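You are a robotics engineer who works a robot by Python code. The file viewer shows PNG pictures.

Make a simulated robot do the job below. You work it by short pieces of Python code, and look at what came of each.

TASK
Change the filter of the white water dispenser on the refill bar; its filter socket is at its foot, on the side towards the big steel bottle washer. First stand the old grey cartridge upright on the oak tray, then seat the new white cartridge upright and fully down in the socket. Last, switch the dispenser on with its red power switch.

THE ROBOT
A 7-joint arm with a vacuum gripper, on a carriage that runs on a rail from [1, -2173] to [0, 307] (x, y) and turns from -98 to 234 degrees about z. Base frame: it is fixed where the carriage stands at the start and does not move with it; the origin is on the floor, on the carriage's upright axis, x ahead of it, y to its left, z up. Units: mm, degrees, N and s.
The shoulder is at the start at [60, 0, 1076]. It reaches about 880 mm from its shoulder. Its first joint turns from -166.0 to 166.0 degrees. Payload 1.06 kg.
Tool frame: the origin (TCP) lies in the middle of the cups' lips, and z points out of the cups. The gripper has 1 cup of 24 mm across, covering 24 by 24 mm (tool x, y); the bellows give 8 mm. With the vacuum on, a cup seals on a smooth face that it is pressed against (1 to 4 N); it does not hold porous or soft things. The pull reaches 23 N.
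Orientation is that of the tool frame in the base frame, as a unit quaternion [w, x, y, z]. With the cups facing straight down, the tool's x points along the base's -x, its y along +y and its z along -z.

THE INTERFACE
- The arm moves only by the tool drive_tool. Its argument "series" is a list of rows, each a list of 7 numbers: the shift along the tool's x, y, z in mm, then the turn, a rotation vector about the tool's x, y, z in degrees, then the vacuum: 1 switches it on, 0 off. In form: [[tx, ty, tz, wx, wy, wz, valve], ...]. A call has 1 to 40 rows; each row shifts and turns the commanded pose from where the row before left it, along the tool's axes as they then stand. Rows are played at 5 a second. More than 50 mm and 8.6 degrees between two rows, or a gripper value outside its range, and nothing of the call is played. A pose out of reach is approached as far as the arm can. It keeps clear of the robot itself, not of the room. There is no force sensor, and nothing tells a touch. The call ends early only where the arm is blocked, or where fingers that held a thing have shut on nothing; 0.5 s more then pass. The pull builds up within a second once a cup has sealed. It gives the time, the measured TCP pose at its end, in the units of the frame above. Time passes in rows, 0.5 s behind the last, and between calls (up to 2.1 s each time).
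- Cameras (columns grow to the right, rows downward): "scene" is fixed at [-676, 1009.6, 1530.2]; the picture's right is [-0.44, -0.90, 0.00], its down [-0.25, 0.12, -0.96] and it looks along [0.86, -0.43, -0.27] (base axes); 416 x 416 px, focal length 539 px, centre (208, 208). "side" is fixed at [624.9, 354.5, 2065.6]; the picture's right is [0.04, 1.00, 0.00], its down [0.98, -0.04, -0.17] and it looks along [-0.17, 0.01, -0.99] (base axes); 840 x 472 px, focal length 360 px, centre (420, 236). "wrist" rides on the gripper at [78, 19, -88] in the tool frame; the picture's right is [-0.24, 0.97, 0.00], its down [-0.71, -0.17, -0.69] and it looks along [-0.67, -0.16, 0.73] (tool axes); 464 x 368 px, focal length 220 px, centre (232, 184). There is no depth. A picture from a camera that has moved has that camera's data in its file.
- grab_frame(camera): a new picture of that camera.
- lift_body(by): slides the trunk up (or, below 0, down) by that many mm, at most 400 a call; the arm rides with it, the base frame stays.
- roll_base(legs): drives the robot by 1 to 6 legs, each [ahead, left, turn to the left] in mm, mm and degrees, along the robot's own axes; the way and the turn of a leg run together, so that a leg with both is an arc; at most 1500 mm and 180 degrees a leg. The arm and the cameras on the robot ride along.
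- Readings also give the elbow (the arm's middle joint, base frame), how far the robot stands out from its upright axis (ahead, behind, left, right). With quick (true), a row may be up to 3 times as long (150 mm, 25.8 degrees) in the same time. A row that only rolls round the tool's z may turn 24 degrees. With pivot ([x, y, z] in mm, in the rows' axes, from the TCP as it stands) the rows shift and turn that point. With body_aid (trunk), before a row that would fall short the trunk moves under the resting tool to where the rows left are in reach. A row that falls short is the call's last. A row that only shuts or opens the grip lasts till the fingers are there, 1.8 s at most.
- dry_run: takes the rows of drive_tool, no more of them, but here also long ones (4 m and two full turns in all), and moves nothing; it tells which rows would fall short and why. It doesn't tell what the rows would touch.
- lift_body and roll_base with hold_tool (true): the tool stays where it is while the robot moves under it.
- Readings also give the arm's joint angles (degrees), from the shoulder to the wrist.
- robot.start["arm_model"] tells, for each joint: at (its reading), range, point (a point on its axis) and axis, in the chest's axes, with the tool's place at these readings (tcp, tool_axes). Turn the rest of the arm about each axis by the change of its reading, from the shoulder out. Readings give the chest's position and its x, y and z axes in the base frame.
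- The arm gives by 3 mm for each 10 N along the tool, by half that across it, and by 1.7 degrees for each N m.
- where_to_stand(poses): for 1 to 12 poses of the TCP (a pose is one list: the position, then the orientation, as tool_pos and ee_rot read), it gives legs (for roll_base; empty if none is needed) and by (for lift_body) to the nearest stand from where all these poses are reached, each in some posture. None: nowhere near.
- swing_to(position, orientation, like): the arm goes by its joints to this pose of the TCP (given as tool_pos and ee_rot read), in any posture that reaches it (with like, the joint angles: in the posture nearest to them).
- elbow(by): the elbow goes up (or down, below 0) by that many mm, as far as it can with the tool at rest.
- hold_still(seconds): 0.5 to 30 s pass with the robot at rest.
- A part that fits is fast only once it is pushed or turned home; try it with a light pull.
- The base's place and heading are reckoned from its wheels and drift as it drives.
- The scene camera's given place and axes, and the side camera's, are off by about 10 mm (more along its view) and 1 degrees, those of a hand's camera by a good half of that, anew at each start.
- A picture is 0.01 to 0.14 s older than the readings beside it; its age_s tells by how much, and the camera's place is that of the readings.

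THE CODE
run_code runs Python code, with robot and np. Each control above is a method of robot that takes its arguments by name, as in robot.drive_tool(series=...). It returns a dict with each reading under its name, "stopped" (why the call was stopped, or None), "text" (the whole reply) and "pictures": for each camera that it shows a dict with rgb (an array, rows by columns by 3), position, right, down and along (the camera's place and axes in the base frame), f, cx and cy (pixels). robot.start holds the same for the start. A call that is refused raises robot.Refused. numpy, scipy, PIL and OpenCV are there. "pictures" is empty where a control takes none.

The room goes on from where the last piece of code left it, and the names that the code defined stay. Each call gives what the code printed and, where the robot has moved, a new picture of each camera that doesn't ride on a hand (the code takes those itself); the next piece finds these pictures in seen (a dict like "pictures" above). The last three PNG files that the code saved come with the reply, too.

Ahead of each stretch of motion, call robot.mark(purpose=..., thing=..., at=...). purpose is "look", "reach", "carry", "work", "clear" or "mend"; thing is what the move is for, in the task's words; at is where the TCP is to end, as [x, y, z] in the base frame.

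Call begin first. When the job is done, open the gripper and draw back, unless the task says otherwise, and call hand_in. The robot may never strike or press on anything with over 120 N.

Request:
begin()

```text
The code runs in /workdir/runs/start0.
time: 0.0
tool_pos: [42.4, 312.9, 1321.0]
ee_rot: [0.0, 0.0, 1.0, 0.0]
joint angles: [-88.3, -9.5, 4.1, 87.1, 0.7, 102.4, 92.5]
elbow: [59.1, -17.4, 1412.1]
trunk travel left (down, up): [-483.0, 107.0]
robot x, y, heading: [0.9, 2.4, -0.0]
stands out: [218.0, 223.0, 517.0, 2384.0]
chest position: [0.1, 0.2, 1076.1]
chest axes: [[1.0, 0.0, 0.0], [0.0, 1.0, 0.0], [0.0, 0.0, 1.0]]
at 0 s; pictures: scene, side
```

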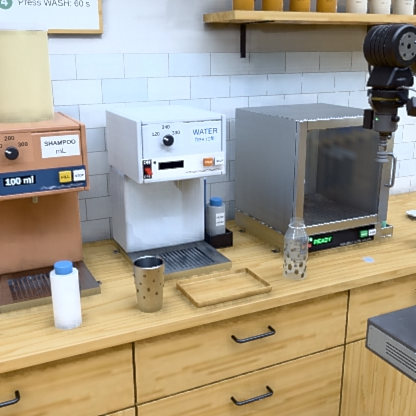

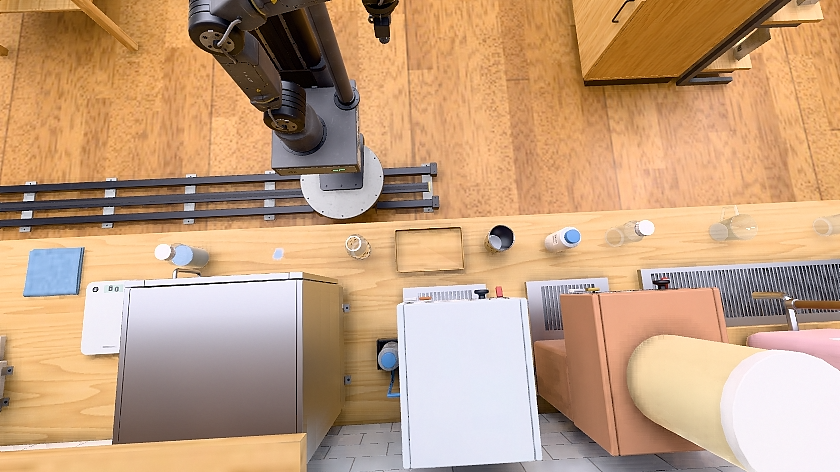

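```python
from PIL import Image
import json
s=robot.start
for k,v in s.items():
    if k not in('pictures',): print(k, v)
for c,p in s['pictures'].items():
    print(c,{k:v for k,v in p.items() if k!='rgb'})
def crop(p,x0,y0,x1,y1,sc,name):
    im=Image.fromarray(np.asarray(p['rgb']).astype(np.uint8)).crop((x0,y0,x1,y1)).resize((int((x1-x0)*sc),int((y1-y0)*sc)),Image.BICUBIC); im.save(name)
S0=s['pictures']['scene'];D0=s['pictures']['side']
crop(S0,30,80,330,350,4,'a.png')
crop(D0,330,200,630,430,4,'b.png')
w=robot.grab_frame(camera='wrist')
W0=w['pictures']['wrist']
print({k:v for k,v in W0.items() if k!='rgb'})
crop(W0,0,0,464,368,2,'c.png')
```

```text
stopped None
text time: 0.0
tool_pos: [42.4, 312.9, 1321.0]
ee_rot: [0.0, 0.0, 1.0, 0.0]
joint angles: [-88.3, -9.5, 4.1, 87.1, 0.7, 102.4, 92.5]
elbow: [59.1, -17.4, 1412.1]
trunk travel left (down, up): [-483.0, 107.0]
robot x, y, heading: [0.9, 2.4, -0.0]
stands out: [218.0, 223.0, 517.0, 2384.0]
chest position: [0.1, 0.2, 1076.1]
chest axes: [[1.0, 0.0, 0.0], [0.0, 1.0, 0.0], [0.0, 0.0, 1.0]]
time 0.0
tool_pos [42.4, 312.9, 1321.0]
ee_rot [0.0, 0.0, 1.0, 0.0]
joint angles [-88.3, -9.5, 4.1, 87.1, 0.7, 102.4, 92.5]
elbow [59.1, -17.4, 1412.1]
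trunk travel left (down, up) [-483.0, 107.0]
robot x, y, heading [0.9, 2.4, -0.0]
stands out [218.0, 223.0, 517.0, 2384.0]
chest position [0.1, 0.2, 1076.1]
chest axes [[1.0, 0.0, 0.0], [0.0, 1.0, 0.0], [0.0, 0.0, 1.0]]
arm_model {'at': [-88.35, -9.47, 4.09, 87.06, 0.69, 102.38, 92.53], 'range': [[-164.0, 164.0], [-84.0, 118.0], [-147.0, 147.0], [2.0, 147.0], [-164.0, 164.0], [-115.0, 115.0], [-172.0, 172.0]], 'point': [[60.0, 0.0, -163.7], [60.0, 0.0, 0.0], [59.5, -16.3, 98.1], [56.8, -18.0, 332.9], [52.0, 82.6, 392.9], [41.8, 313.2, 443.6], [41.8, 313.2, 373.6]], 'axis': [[0.0, 0.0, -1.0], [-0.9996, 0.0288, 0.0], [-0.0047, -0.1645, 0.9864], [-0.9991, -0.0415, -0.0117], [-0.0431, 0.9758, 0.2144], [-0.999, -0.0441, 0.0], [0.0, 0.0, -1.0]], 'slides': [False, False, False, False, False, False, False], 'tcp': [41.8, 313.2, 245.6], 'tool_axes': [[-1.0, 0.0001, 0.0], [0.0001, 1.0, 0.0], [0.0, 0.0, -1.0]]}
scene {'position': array([-676. , 1009.6, 1530.2]), 'right': array([-0.4443, -0.8959,  0.    ]), 'down': array([-0.2461,  0.122 , -0.9615]), 'along': array([ 0.8614, -0.4272, -0.2747]), 'f': 539.1, 'cx': 208.0, 'cy': 208.0, 'age_s': 0.022}
wrist {'position': array([ -36.1,  331.8, 1411.3]), 'right': array([ 2.341e-01,  9.722e-01, -3.000e-04]), 'down': array([ 0.708 , -0.1703,  0.6854]), 'along': array([ 0.6663, -0.1606, -0.7281]), 'f': 219.5, 'cx': 232.0, 'cy': 184.0, 'age_s': 0.034}
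side {'position': array([ 624.9,  354.5, 2065.6]), 'right': array([0.0449, 0.999 , 0.    ]), 'down': array([ 0.9842, -0.0443, -0.1713]), 'along': array([-0.1711,  0.0077, -0.9852]), 'f': 359.8, 'cx': 420.0, 'cy': 236.0, 'age_s': 0.025}
{'position': array([ -36.1,  331.8, 1411.3]), 'right': array([ 2.341e-01,  9.722e-01, -3.000e-04]), 'down': array([ 0.708 , -0.1703,  0.6854]), 'along': array([ 0.6663, -0.1606, -0.7281]), 'f': 219.5, 'cx': 232.0, 'cy': 184.0, 'age_s': 0.034}
at 0 s; pictures: a.png, b.png, c.png
```

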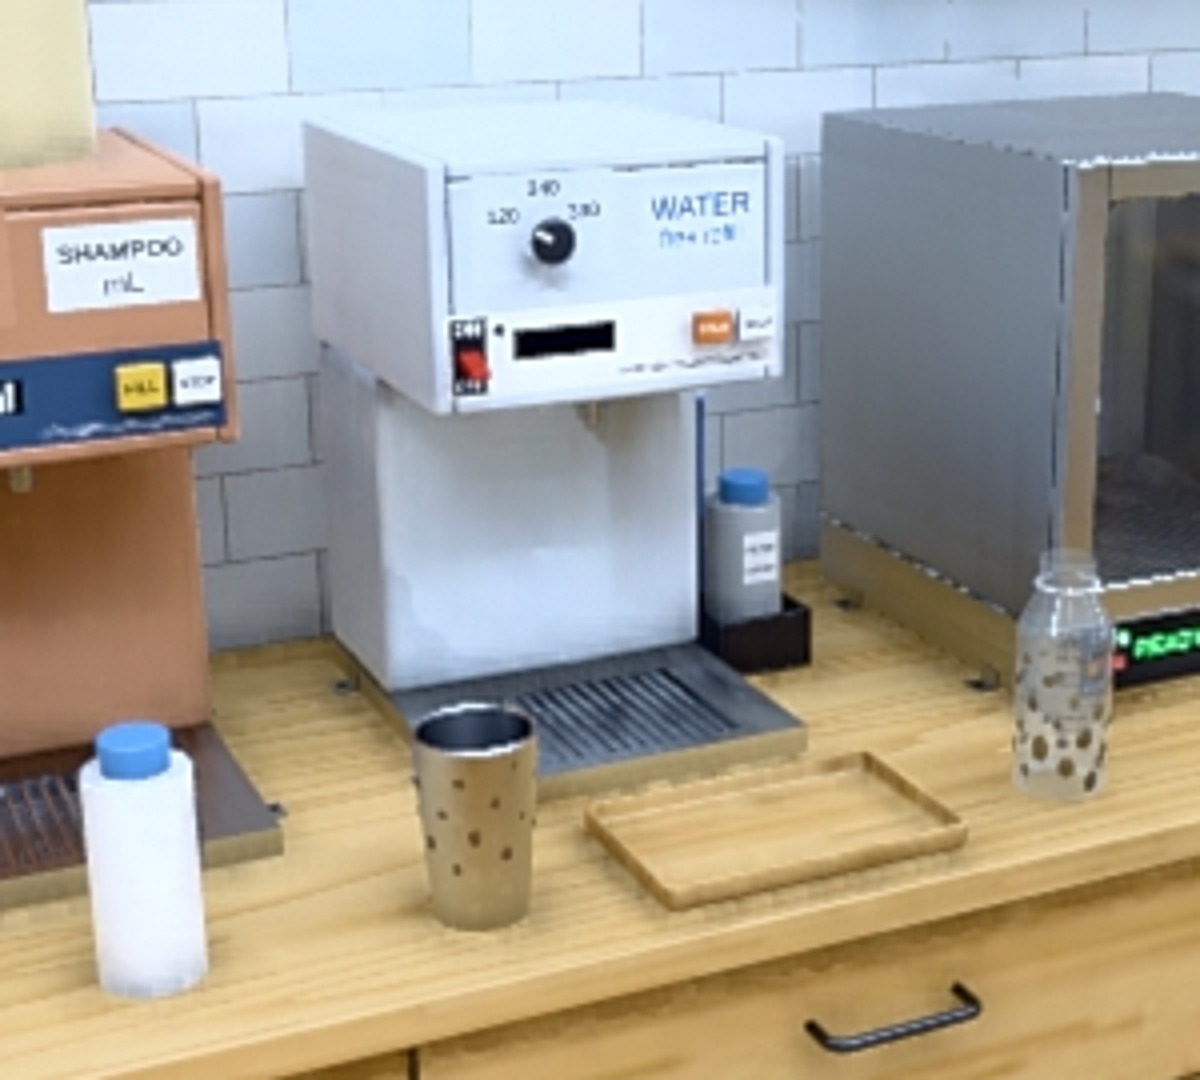

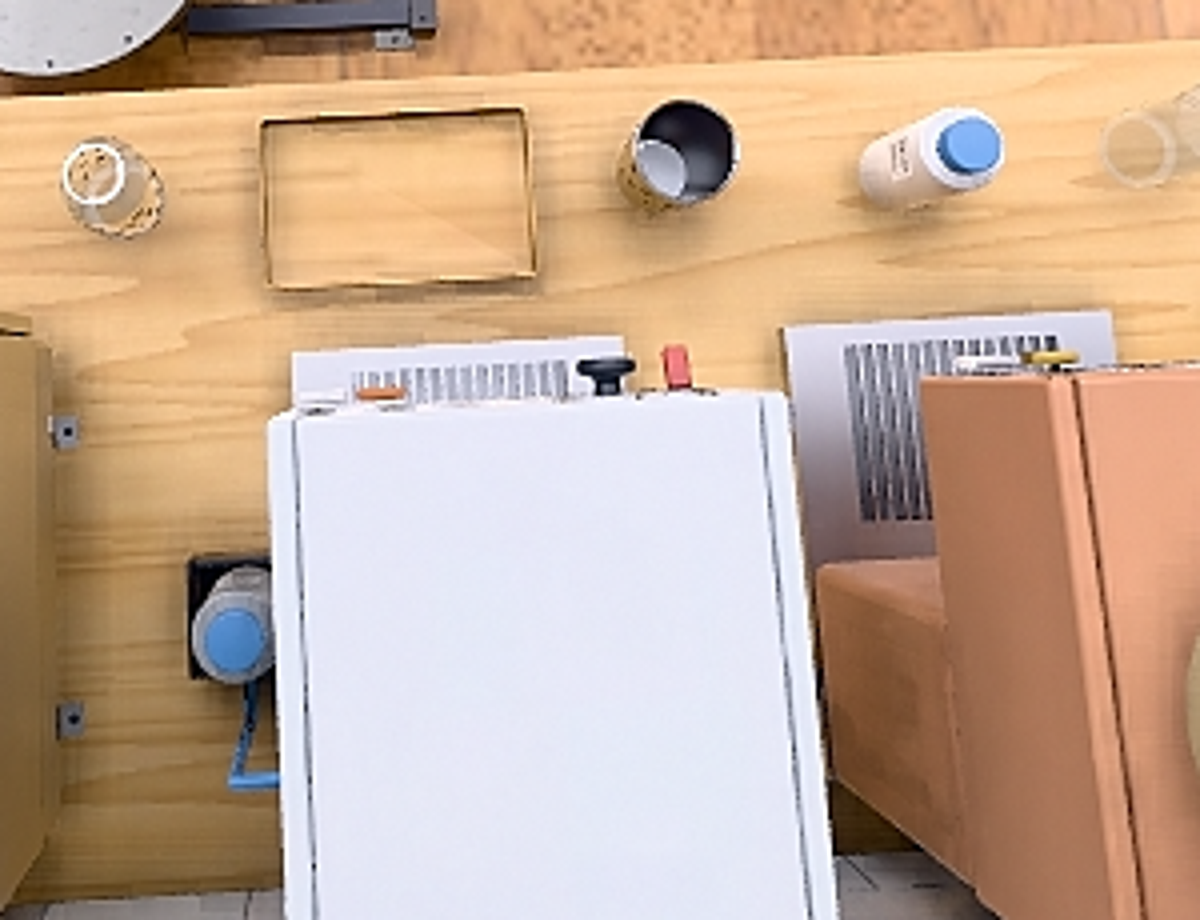

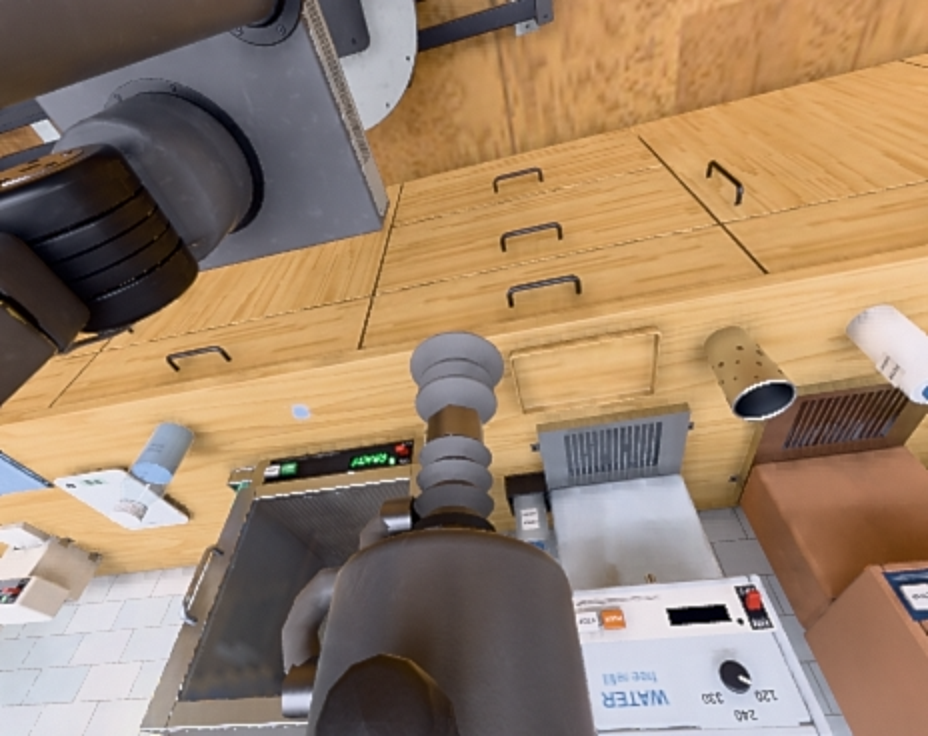

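```python
def ray(p,u,v):
    d=np.array(p['along'])+np.array(p['right'])*(u-p['cx'])/p['f']+np.array(p['down'])*(v-p['cy'])/p['f']
    return np.array(p['position'],float),d/np.linalg.norm(d)
def tri(*obs):
    A=np.zeros((3,3));b=np.zeros(3);R=[]
    for p,u,v in obs:
        o,d=ray(p,u,v);M=np.eye(3)-np.outer(d,d);A+=M;b+=M@o;R.append((M,o))
    x=np.linalg.solve(A,b)
    return x.round(1),[round(float(np.linalg.norm(M@(x-o))),1) for M,o in R]
def onz(p,u,v,z):
    o,d=ray(p,u,v);return (o+d*(z-o[2])/d[2]).round(1)
def proj(p,X):
    d=np.array(X,float)-p['position'];z=d@p['along']
    return np.array([p['cx']+p['f']*(d@p['right'])/z,p['cy']+p['f']*(d@p['down'])/z])
sa=lambda x,y:(S0,30+x/4,80+y/4)
sb=lambda x,y:(D0,330+x/4,200+y/4)
sc=lambda x,y:(W0,x/2,y/2)
print('old cap',tri(sa(744,474),sb(234,640)))
print('new cap',tri(sa(133,736),sb(972,143)))
print('cup top',tri(sa(475,727),sb(685,153),sc(764,399)))
print('tray FL',tri(sa(672,893),sb(526,108),sc(659,328)))
print('tray FR',tri(sa(966,826),sb(262,122),sc(510,355)))
print('tray BR',tri(sa(866,754),sb(270,288),sc(523,412)))
print('tray BL',tri(sa(586,808),sb(537,275),sc(655,392)))
print('disp top FL',tri(sa(435,166),sb(786,393)))
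print('disp top FR',tri(sa(782,140),sb(268,415)))
print('drip FR',tri(sa(806,727),sb(293,352),sc(537,425)))
print('drip FL',tri(sb(622,337),sc(689,405)))
print('switch',tri(sa(478,368),sb(676,347),sc(753,598)))
print('socket FR top',tri(sa(811,610),sb(188,558),sc(505,478)))
print('washer top FL',tri(sa(1068,165),(D0,302,279)))
crop(S0,330,10,416,220,6,'a.png')
crop(D0,170,0,420,200,4,'b.png')
crop(S0,130,145,240,255,10,'c.png')
```

```text
old cap (array([ 776.4,  264. , 1094.8]), [2.4, 2.4])
new cap (array([ 473.1,  794.8, 1076.9]), [5.9, 5.9])
cup top (array([ 459.7,  601.2, 1042.4]), [11.6, 6.5, 13.2])
tray FL (array([400.7, 501. , 939.9]), [9.6, 6.7, 12.7])
tray FR (array([402.6, 290.8, 940.2]), [10.4, 7.2, 14.3])
tray BR (array([534.4, 290.9, 940.3]), [12.1, 6.5, 15.4])
tray BL (array([533.9, 501.5, 941.2]), [11.4, 7.3, 14.9])
disp top FL (array([ 633.1,  557.4, 1366. ]), [1.0, 1.0])
disp top FR (array([ 632. ,  309.2, 1370.2]), [1.4, 1.4])
drip FR (array([583.8, 308.8, 940.4]), [17.2, 8.1, 21.6])
drip FL (array([588.9, 567.2, 916. ]), [3.3, 3.3])
switch (array([ 605.4,  539.8, 1225.8]), [12.8, 1.8, 12.7])
socket FR top (array([729.2, 225.9, 960.1]), [29.3, 10.6, 35.4])
washer top FL (array([ 573.4,  117.8, 1348. ]), [5.1, 5.1])
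at 0 s; pictures: a.png, b.png, c.png
```

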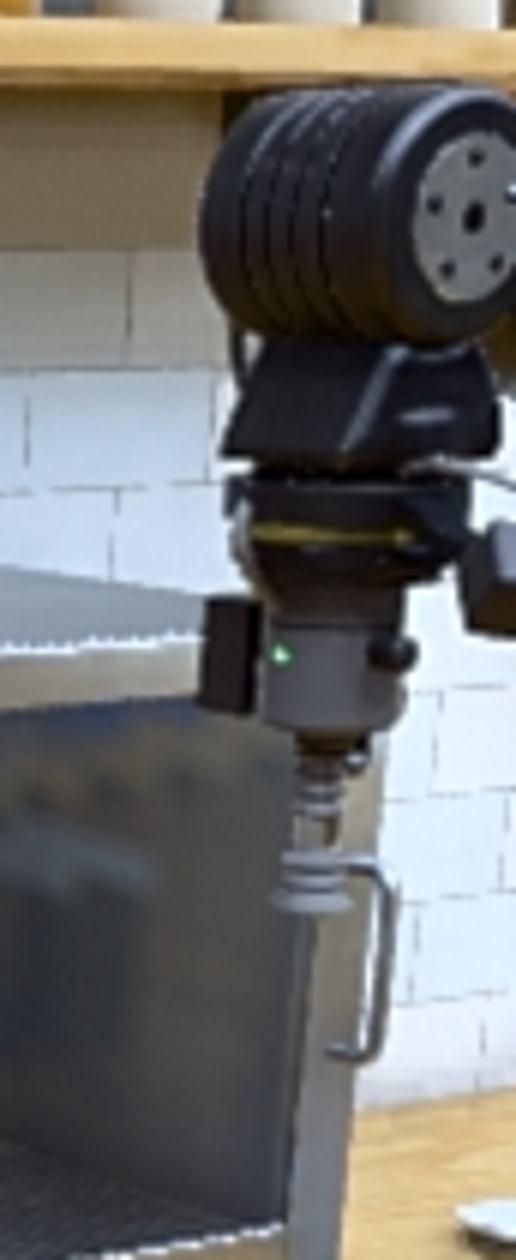

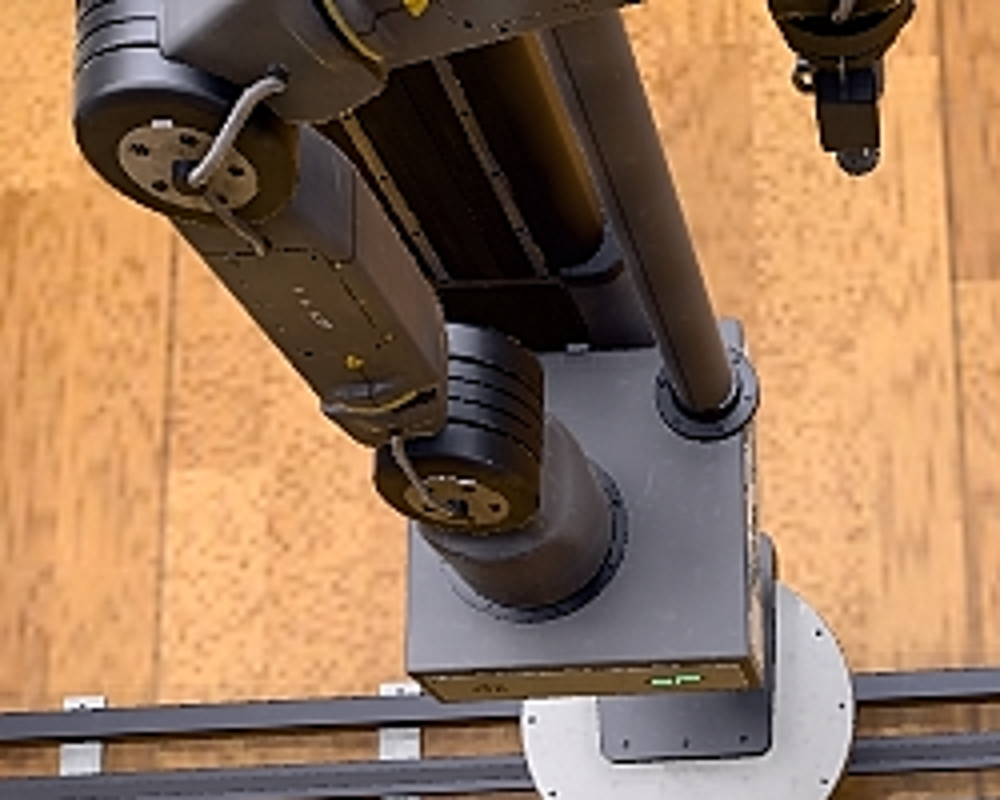

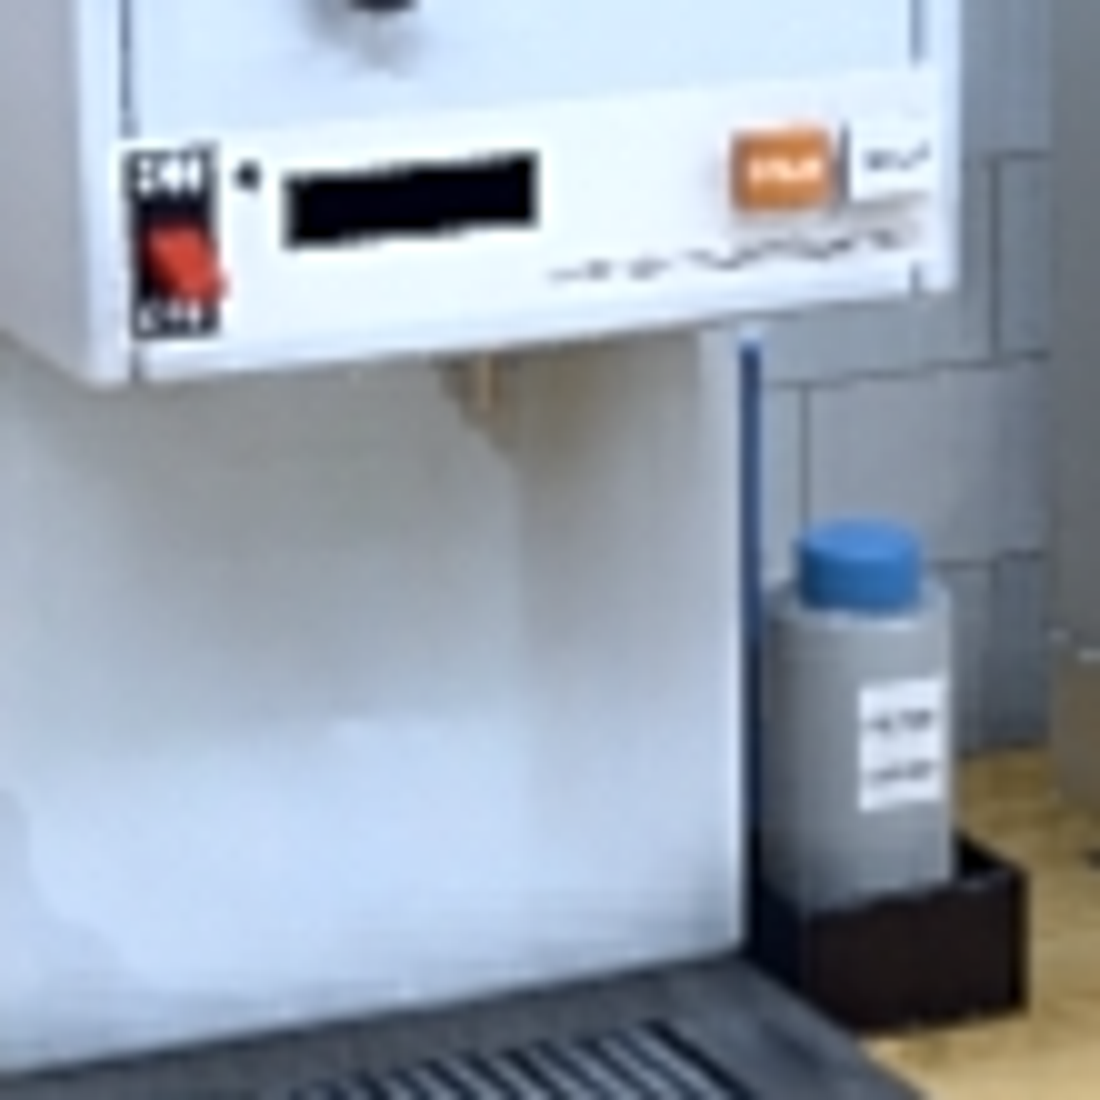

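```python
from PIL import ImageDraw
def cropg(p,x0,y0,x1,y1,sc,name=None,step=10,pts=(),gamma=1.0):
    a=np.asarray(p['rgb']).astype(float)
    if gamma!=1: a=255*(a/255)**gamma
    im=Image.fromarray(a.astype(np.uint8)).crop((x0,y0,x1,y1)).resize((int((x1-x0)*sc),int((y1-y0)*sc)),Image.BICUBIC)
    d=ImageDraw.Draw(im)
    for x in range(int(np.ceil(x0/step))*step,x1,step):
        d.line([((x-x0)*sc,0),((x-x0)*sc,8)],fill=(255,0,0));d.text(((x-x0)*sc+2,8),str(x),fill=(255,0,0))
        for y in range(int(np.ceil(y0/step))*step,y1,step):
            X,Y=(x-x0)*sc,(y-y0)*sc; d.line([(X-2,Y),(X+2,Y)],fill=(255,0,255));d.line([(X,Y-2),(X,Y+2)],fill=(255,0,255))
    for y in range(int(np.ceil(y0/step))*step,y1,step):
        d.line([(0,(y-y0)*sc),(8,(y-y0)*sc)],fill=(255,0,0));d.text((10,(y-y0)*sc-5),str(y),fill=(255,0,0))
    for u,v in pts:
        X,Y=(u-x0)*sc,(v-y0)*sc; d.ellipse([X-1.5,Y-1.5,X+1.5,Y+1.5],fill=(0,255,0))
    if name: im.save(name)
    return im
cropg(W0,240,150,360,290,9,'a.png')
cropg(W0,340,140,464,230,9,'b.png')
cropg(W0,280,275,420,368,8,'c.png')
```

```text
at 0 s; pictures: a.png, b.png, c.png
```

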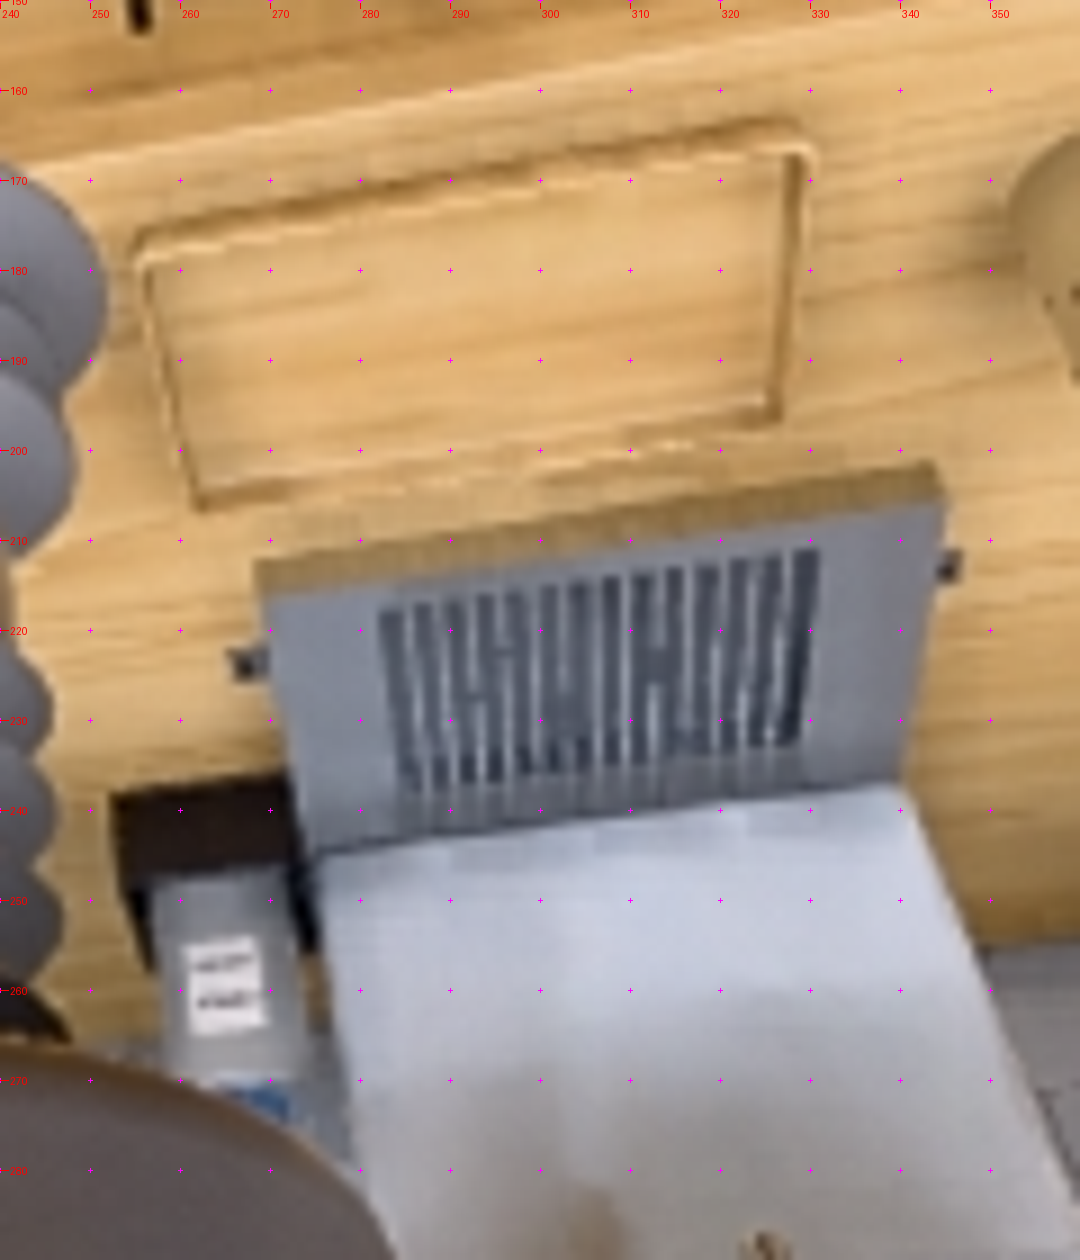

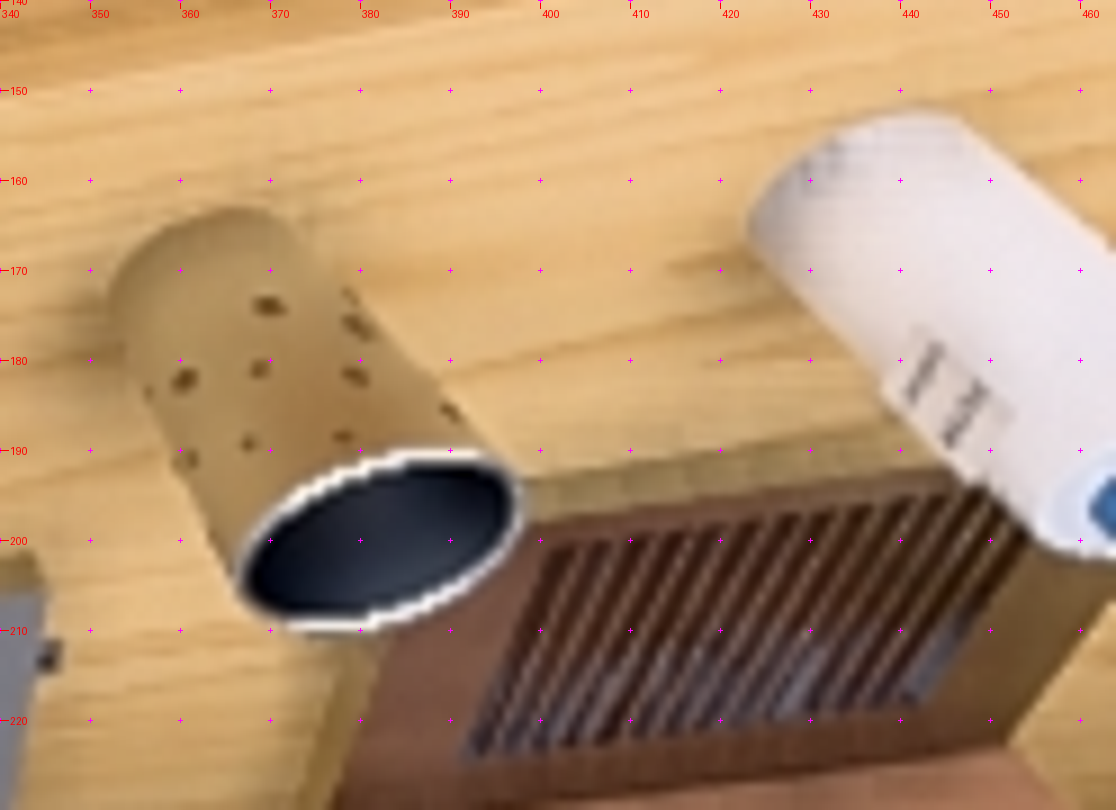

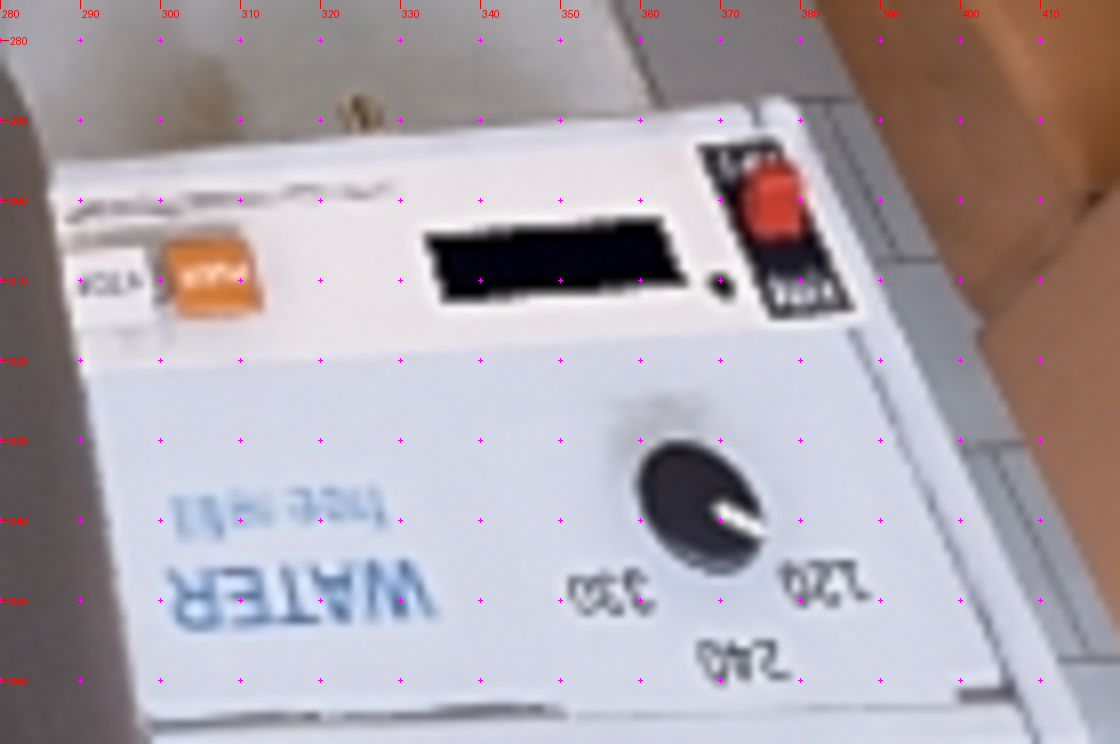

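```python
cropg(S0,120,185,280,320,8,'a.png')
cropg(S0,100,95,240,195,9,'b.png')
cropg(S0,30,245,120,340,10,'c.png')
```

```text
at 0 s; pictures: a.png, b.png, c.png
```

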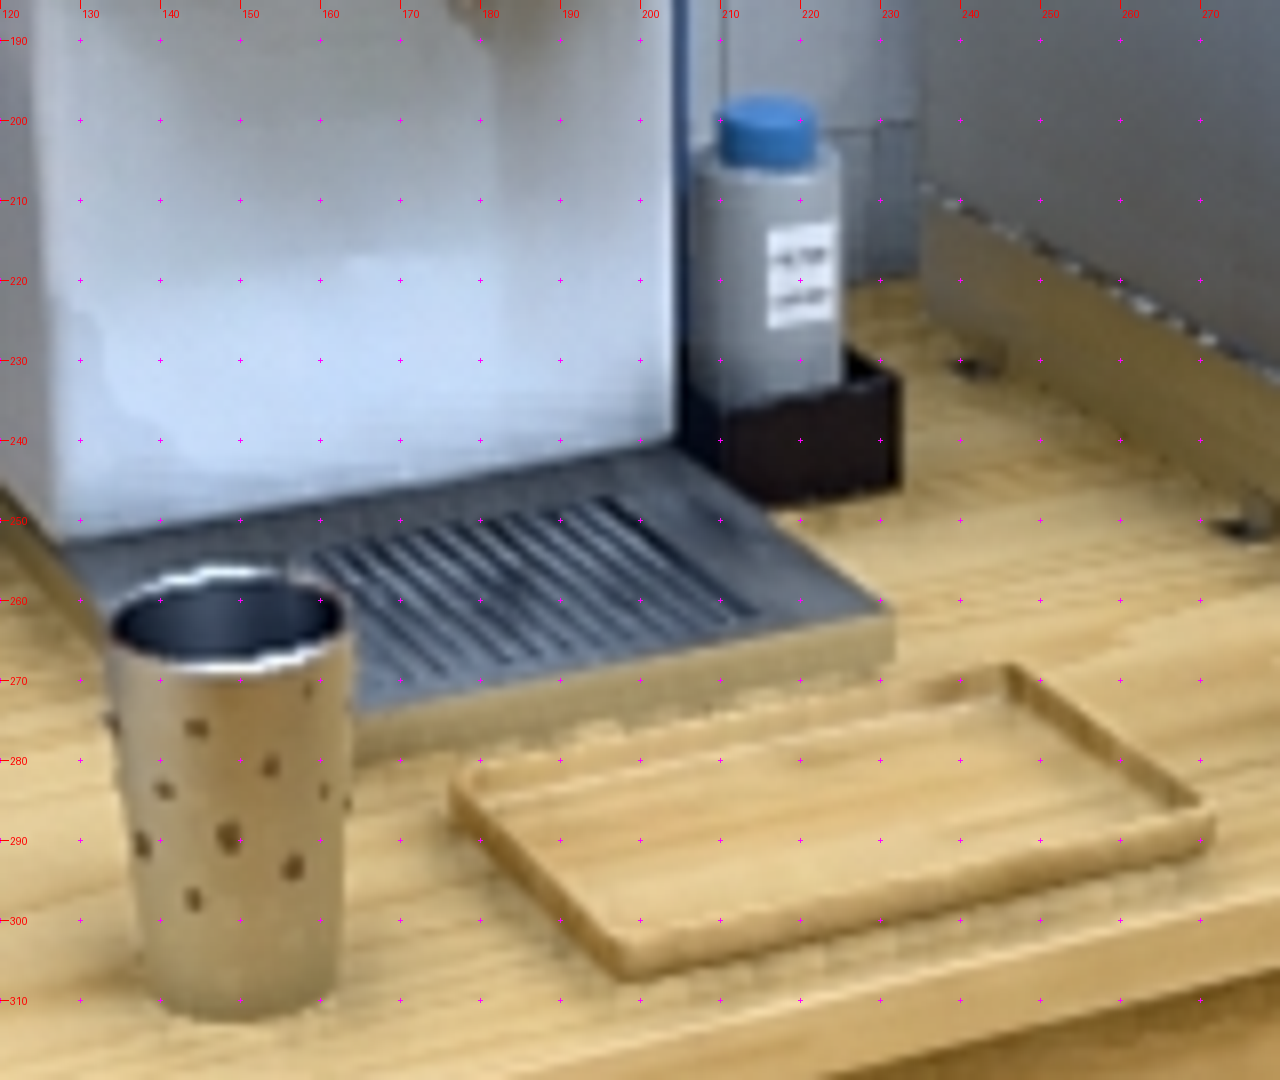

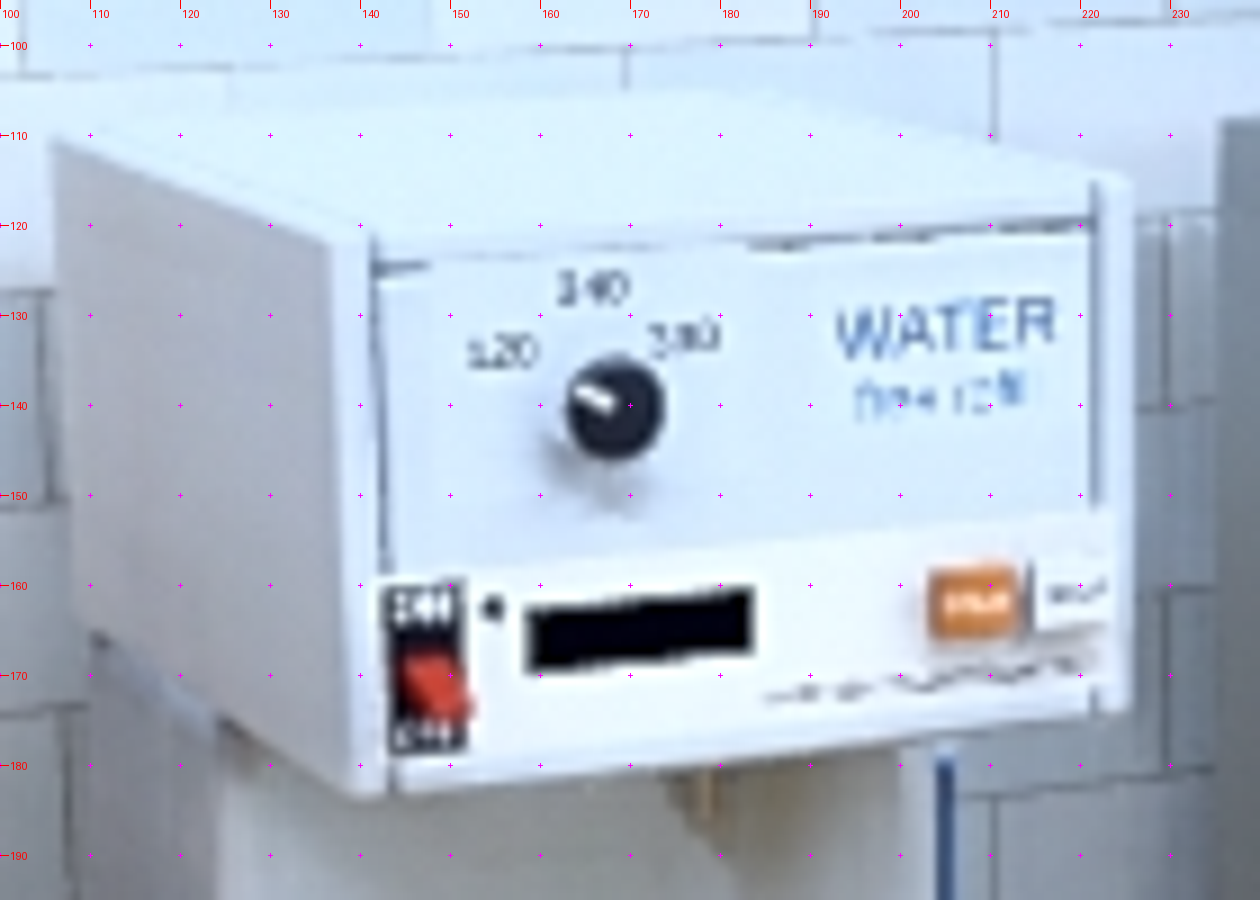

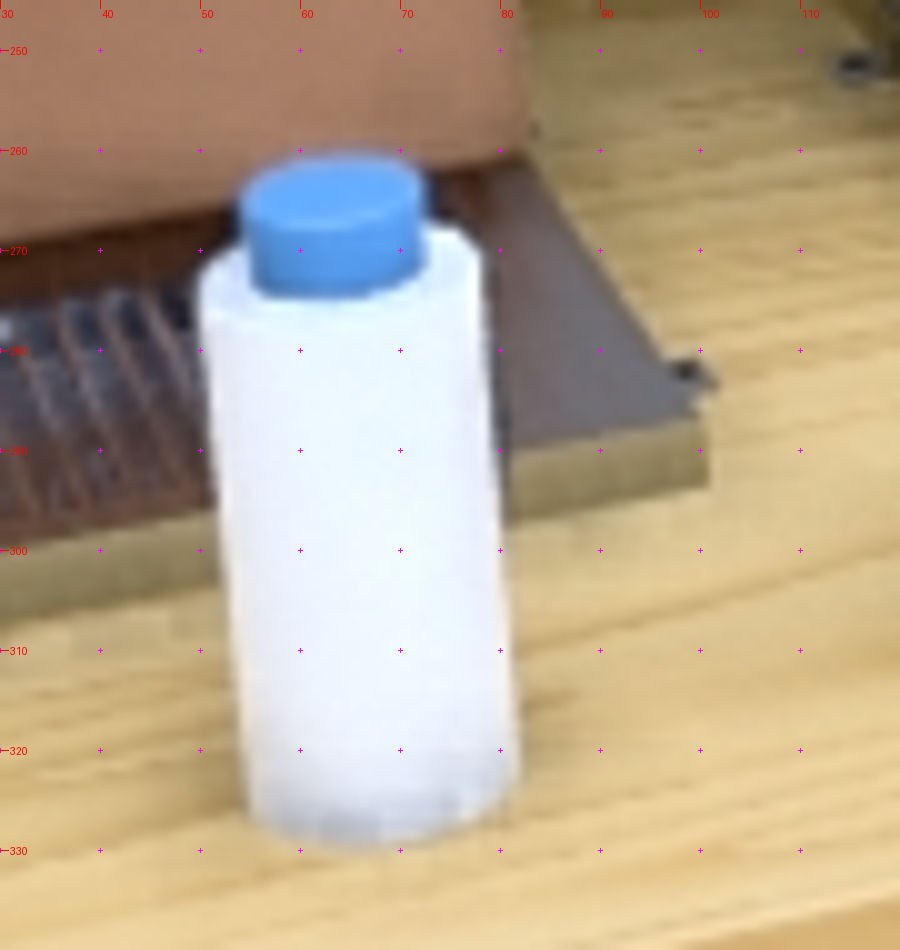

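```python
cropg(D0,385,215,535,315,9,'a.png')
cropg(D0,330,290,430,410,9,'b.png')
cropg(D0,520,210,630,310,10,'c.png')
```

```text
at 0 s; pictures: a.png, b.png, c.png
```

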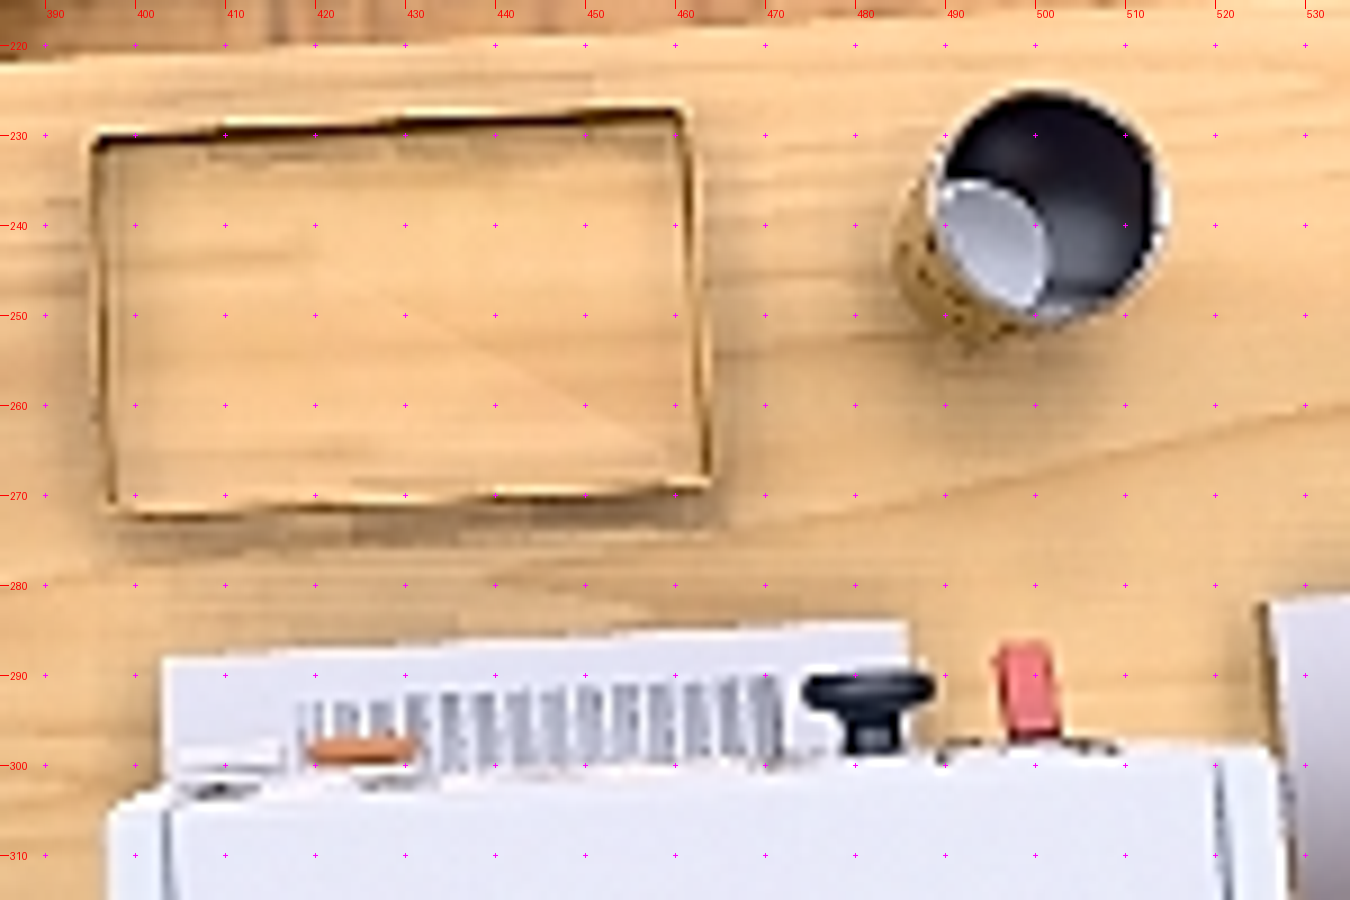

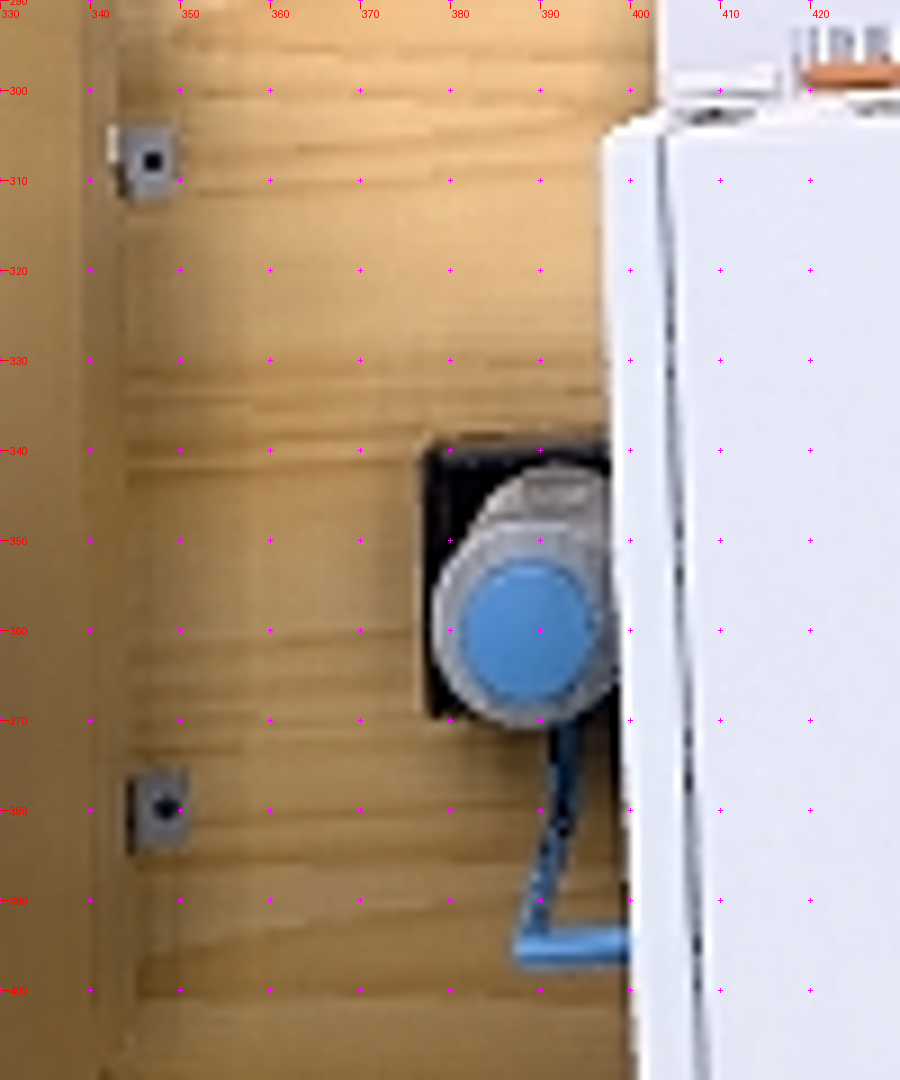

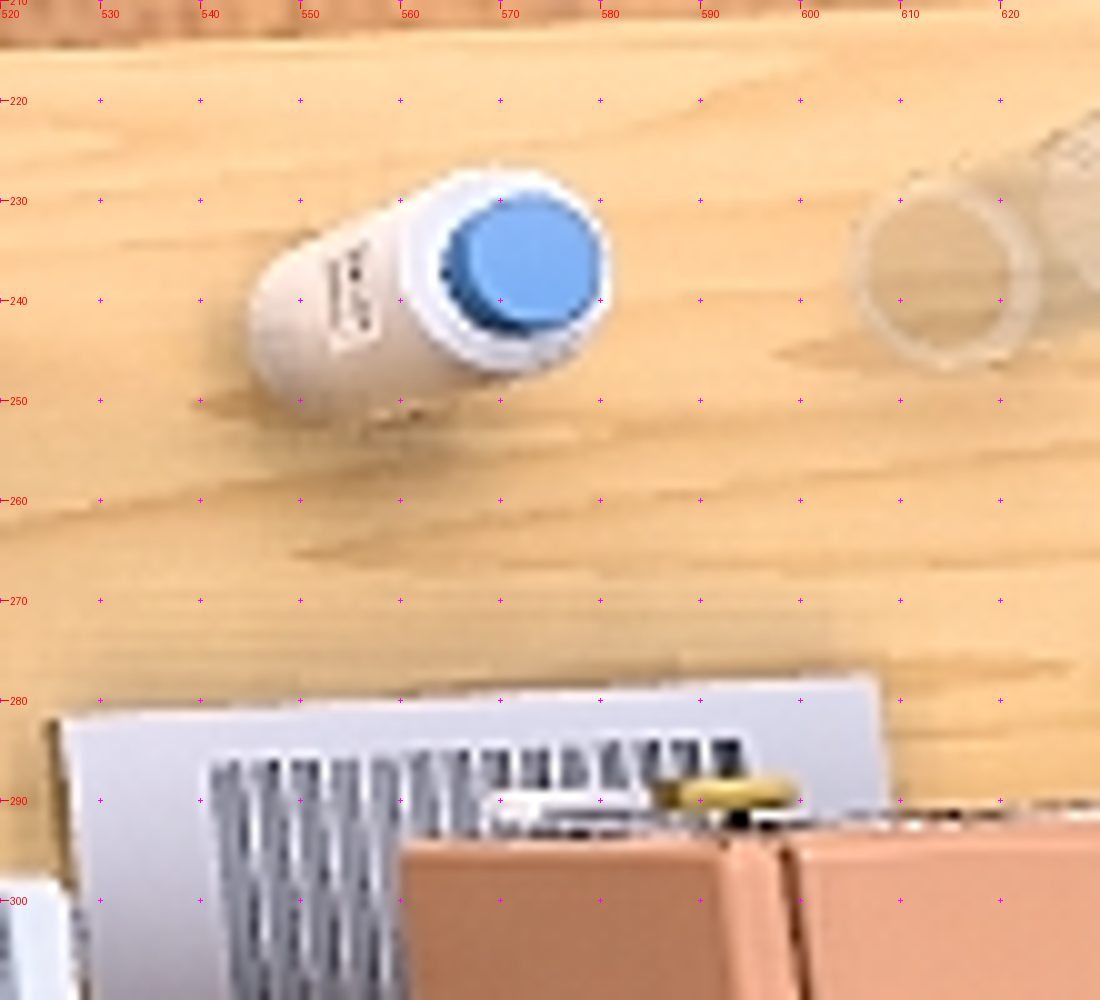

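```python
from scipy.spatial.transform import Rotation as Rot
def q2R(q): return Rot.from_quat([q[1],q[2],q[3],q[0]]).as_matrix()
def R2q(R):
    q=Rot.from_matrix(R).as_quat(); return [float(q[3]),float(q[0]),float(q[1]),float(q[2])]
T0=np.array(s['tool_pos']);R0=q2R(s['ee_rot'])
circ=lambda c,R,r,n=24:[np.array(c)+r*(R[:,0]*np.cos(a)+R[:,1]*np.sin(a)) for a in np.linspace(0,2*np.pi,n,endpoint=False)]
cropg(W0,195,155,265,235,12,'a.png',pts=[proj(W0,X) for X in circ(T0,R0,12)])
cropg(S0,365,130,405,175,20,'b.png',step=5,pts=[proj(S0,X) for X in circ(T0,R0,12)])
cropg(D0,360,5,410,55,16,'c.png',step=5,pts=[proj(D0,X) for X in circ(T0,R0,12)],gamma=0.7)
print(w['text'])
print(R0.T@(W0['position']-T0), R0.T@W0['right'],R0.T@W0['down'],R0.T@W0['along'])
```

```text
taken
[ 78.5  18.9 -90.3] [-2.341e-01  9.722e-01  3.000e-04] [-0.708  -0.1703 -0.6854] [-0.6663 -0.1606  0.7281]
at 0 s; pictures: a.png, b.png, c.png
```

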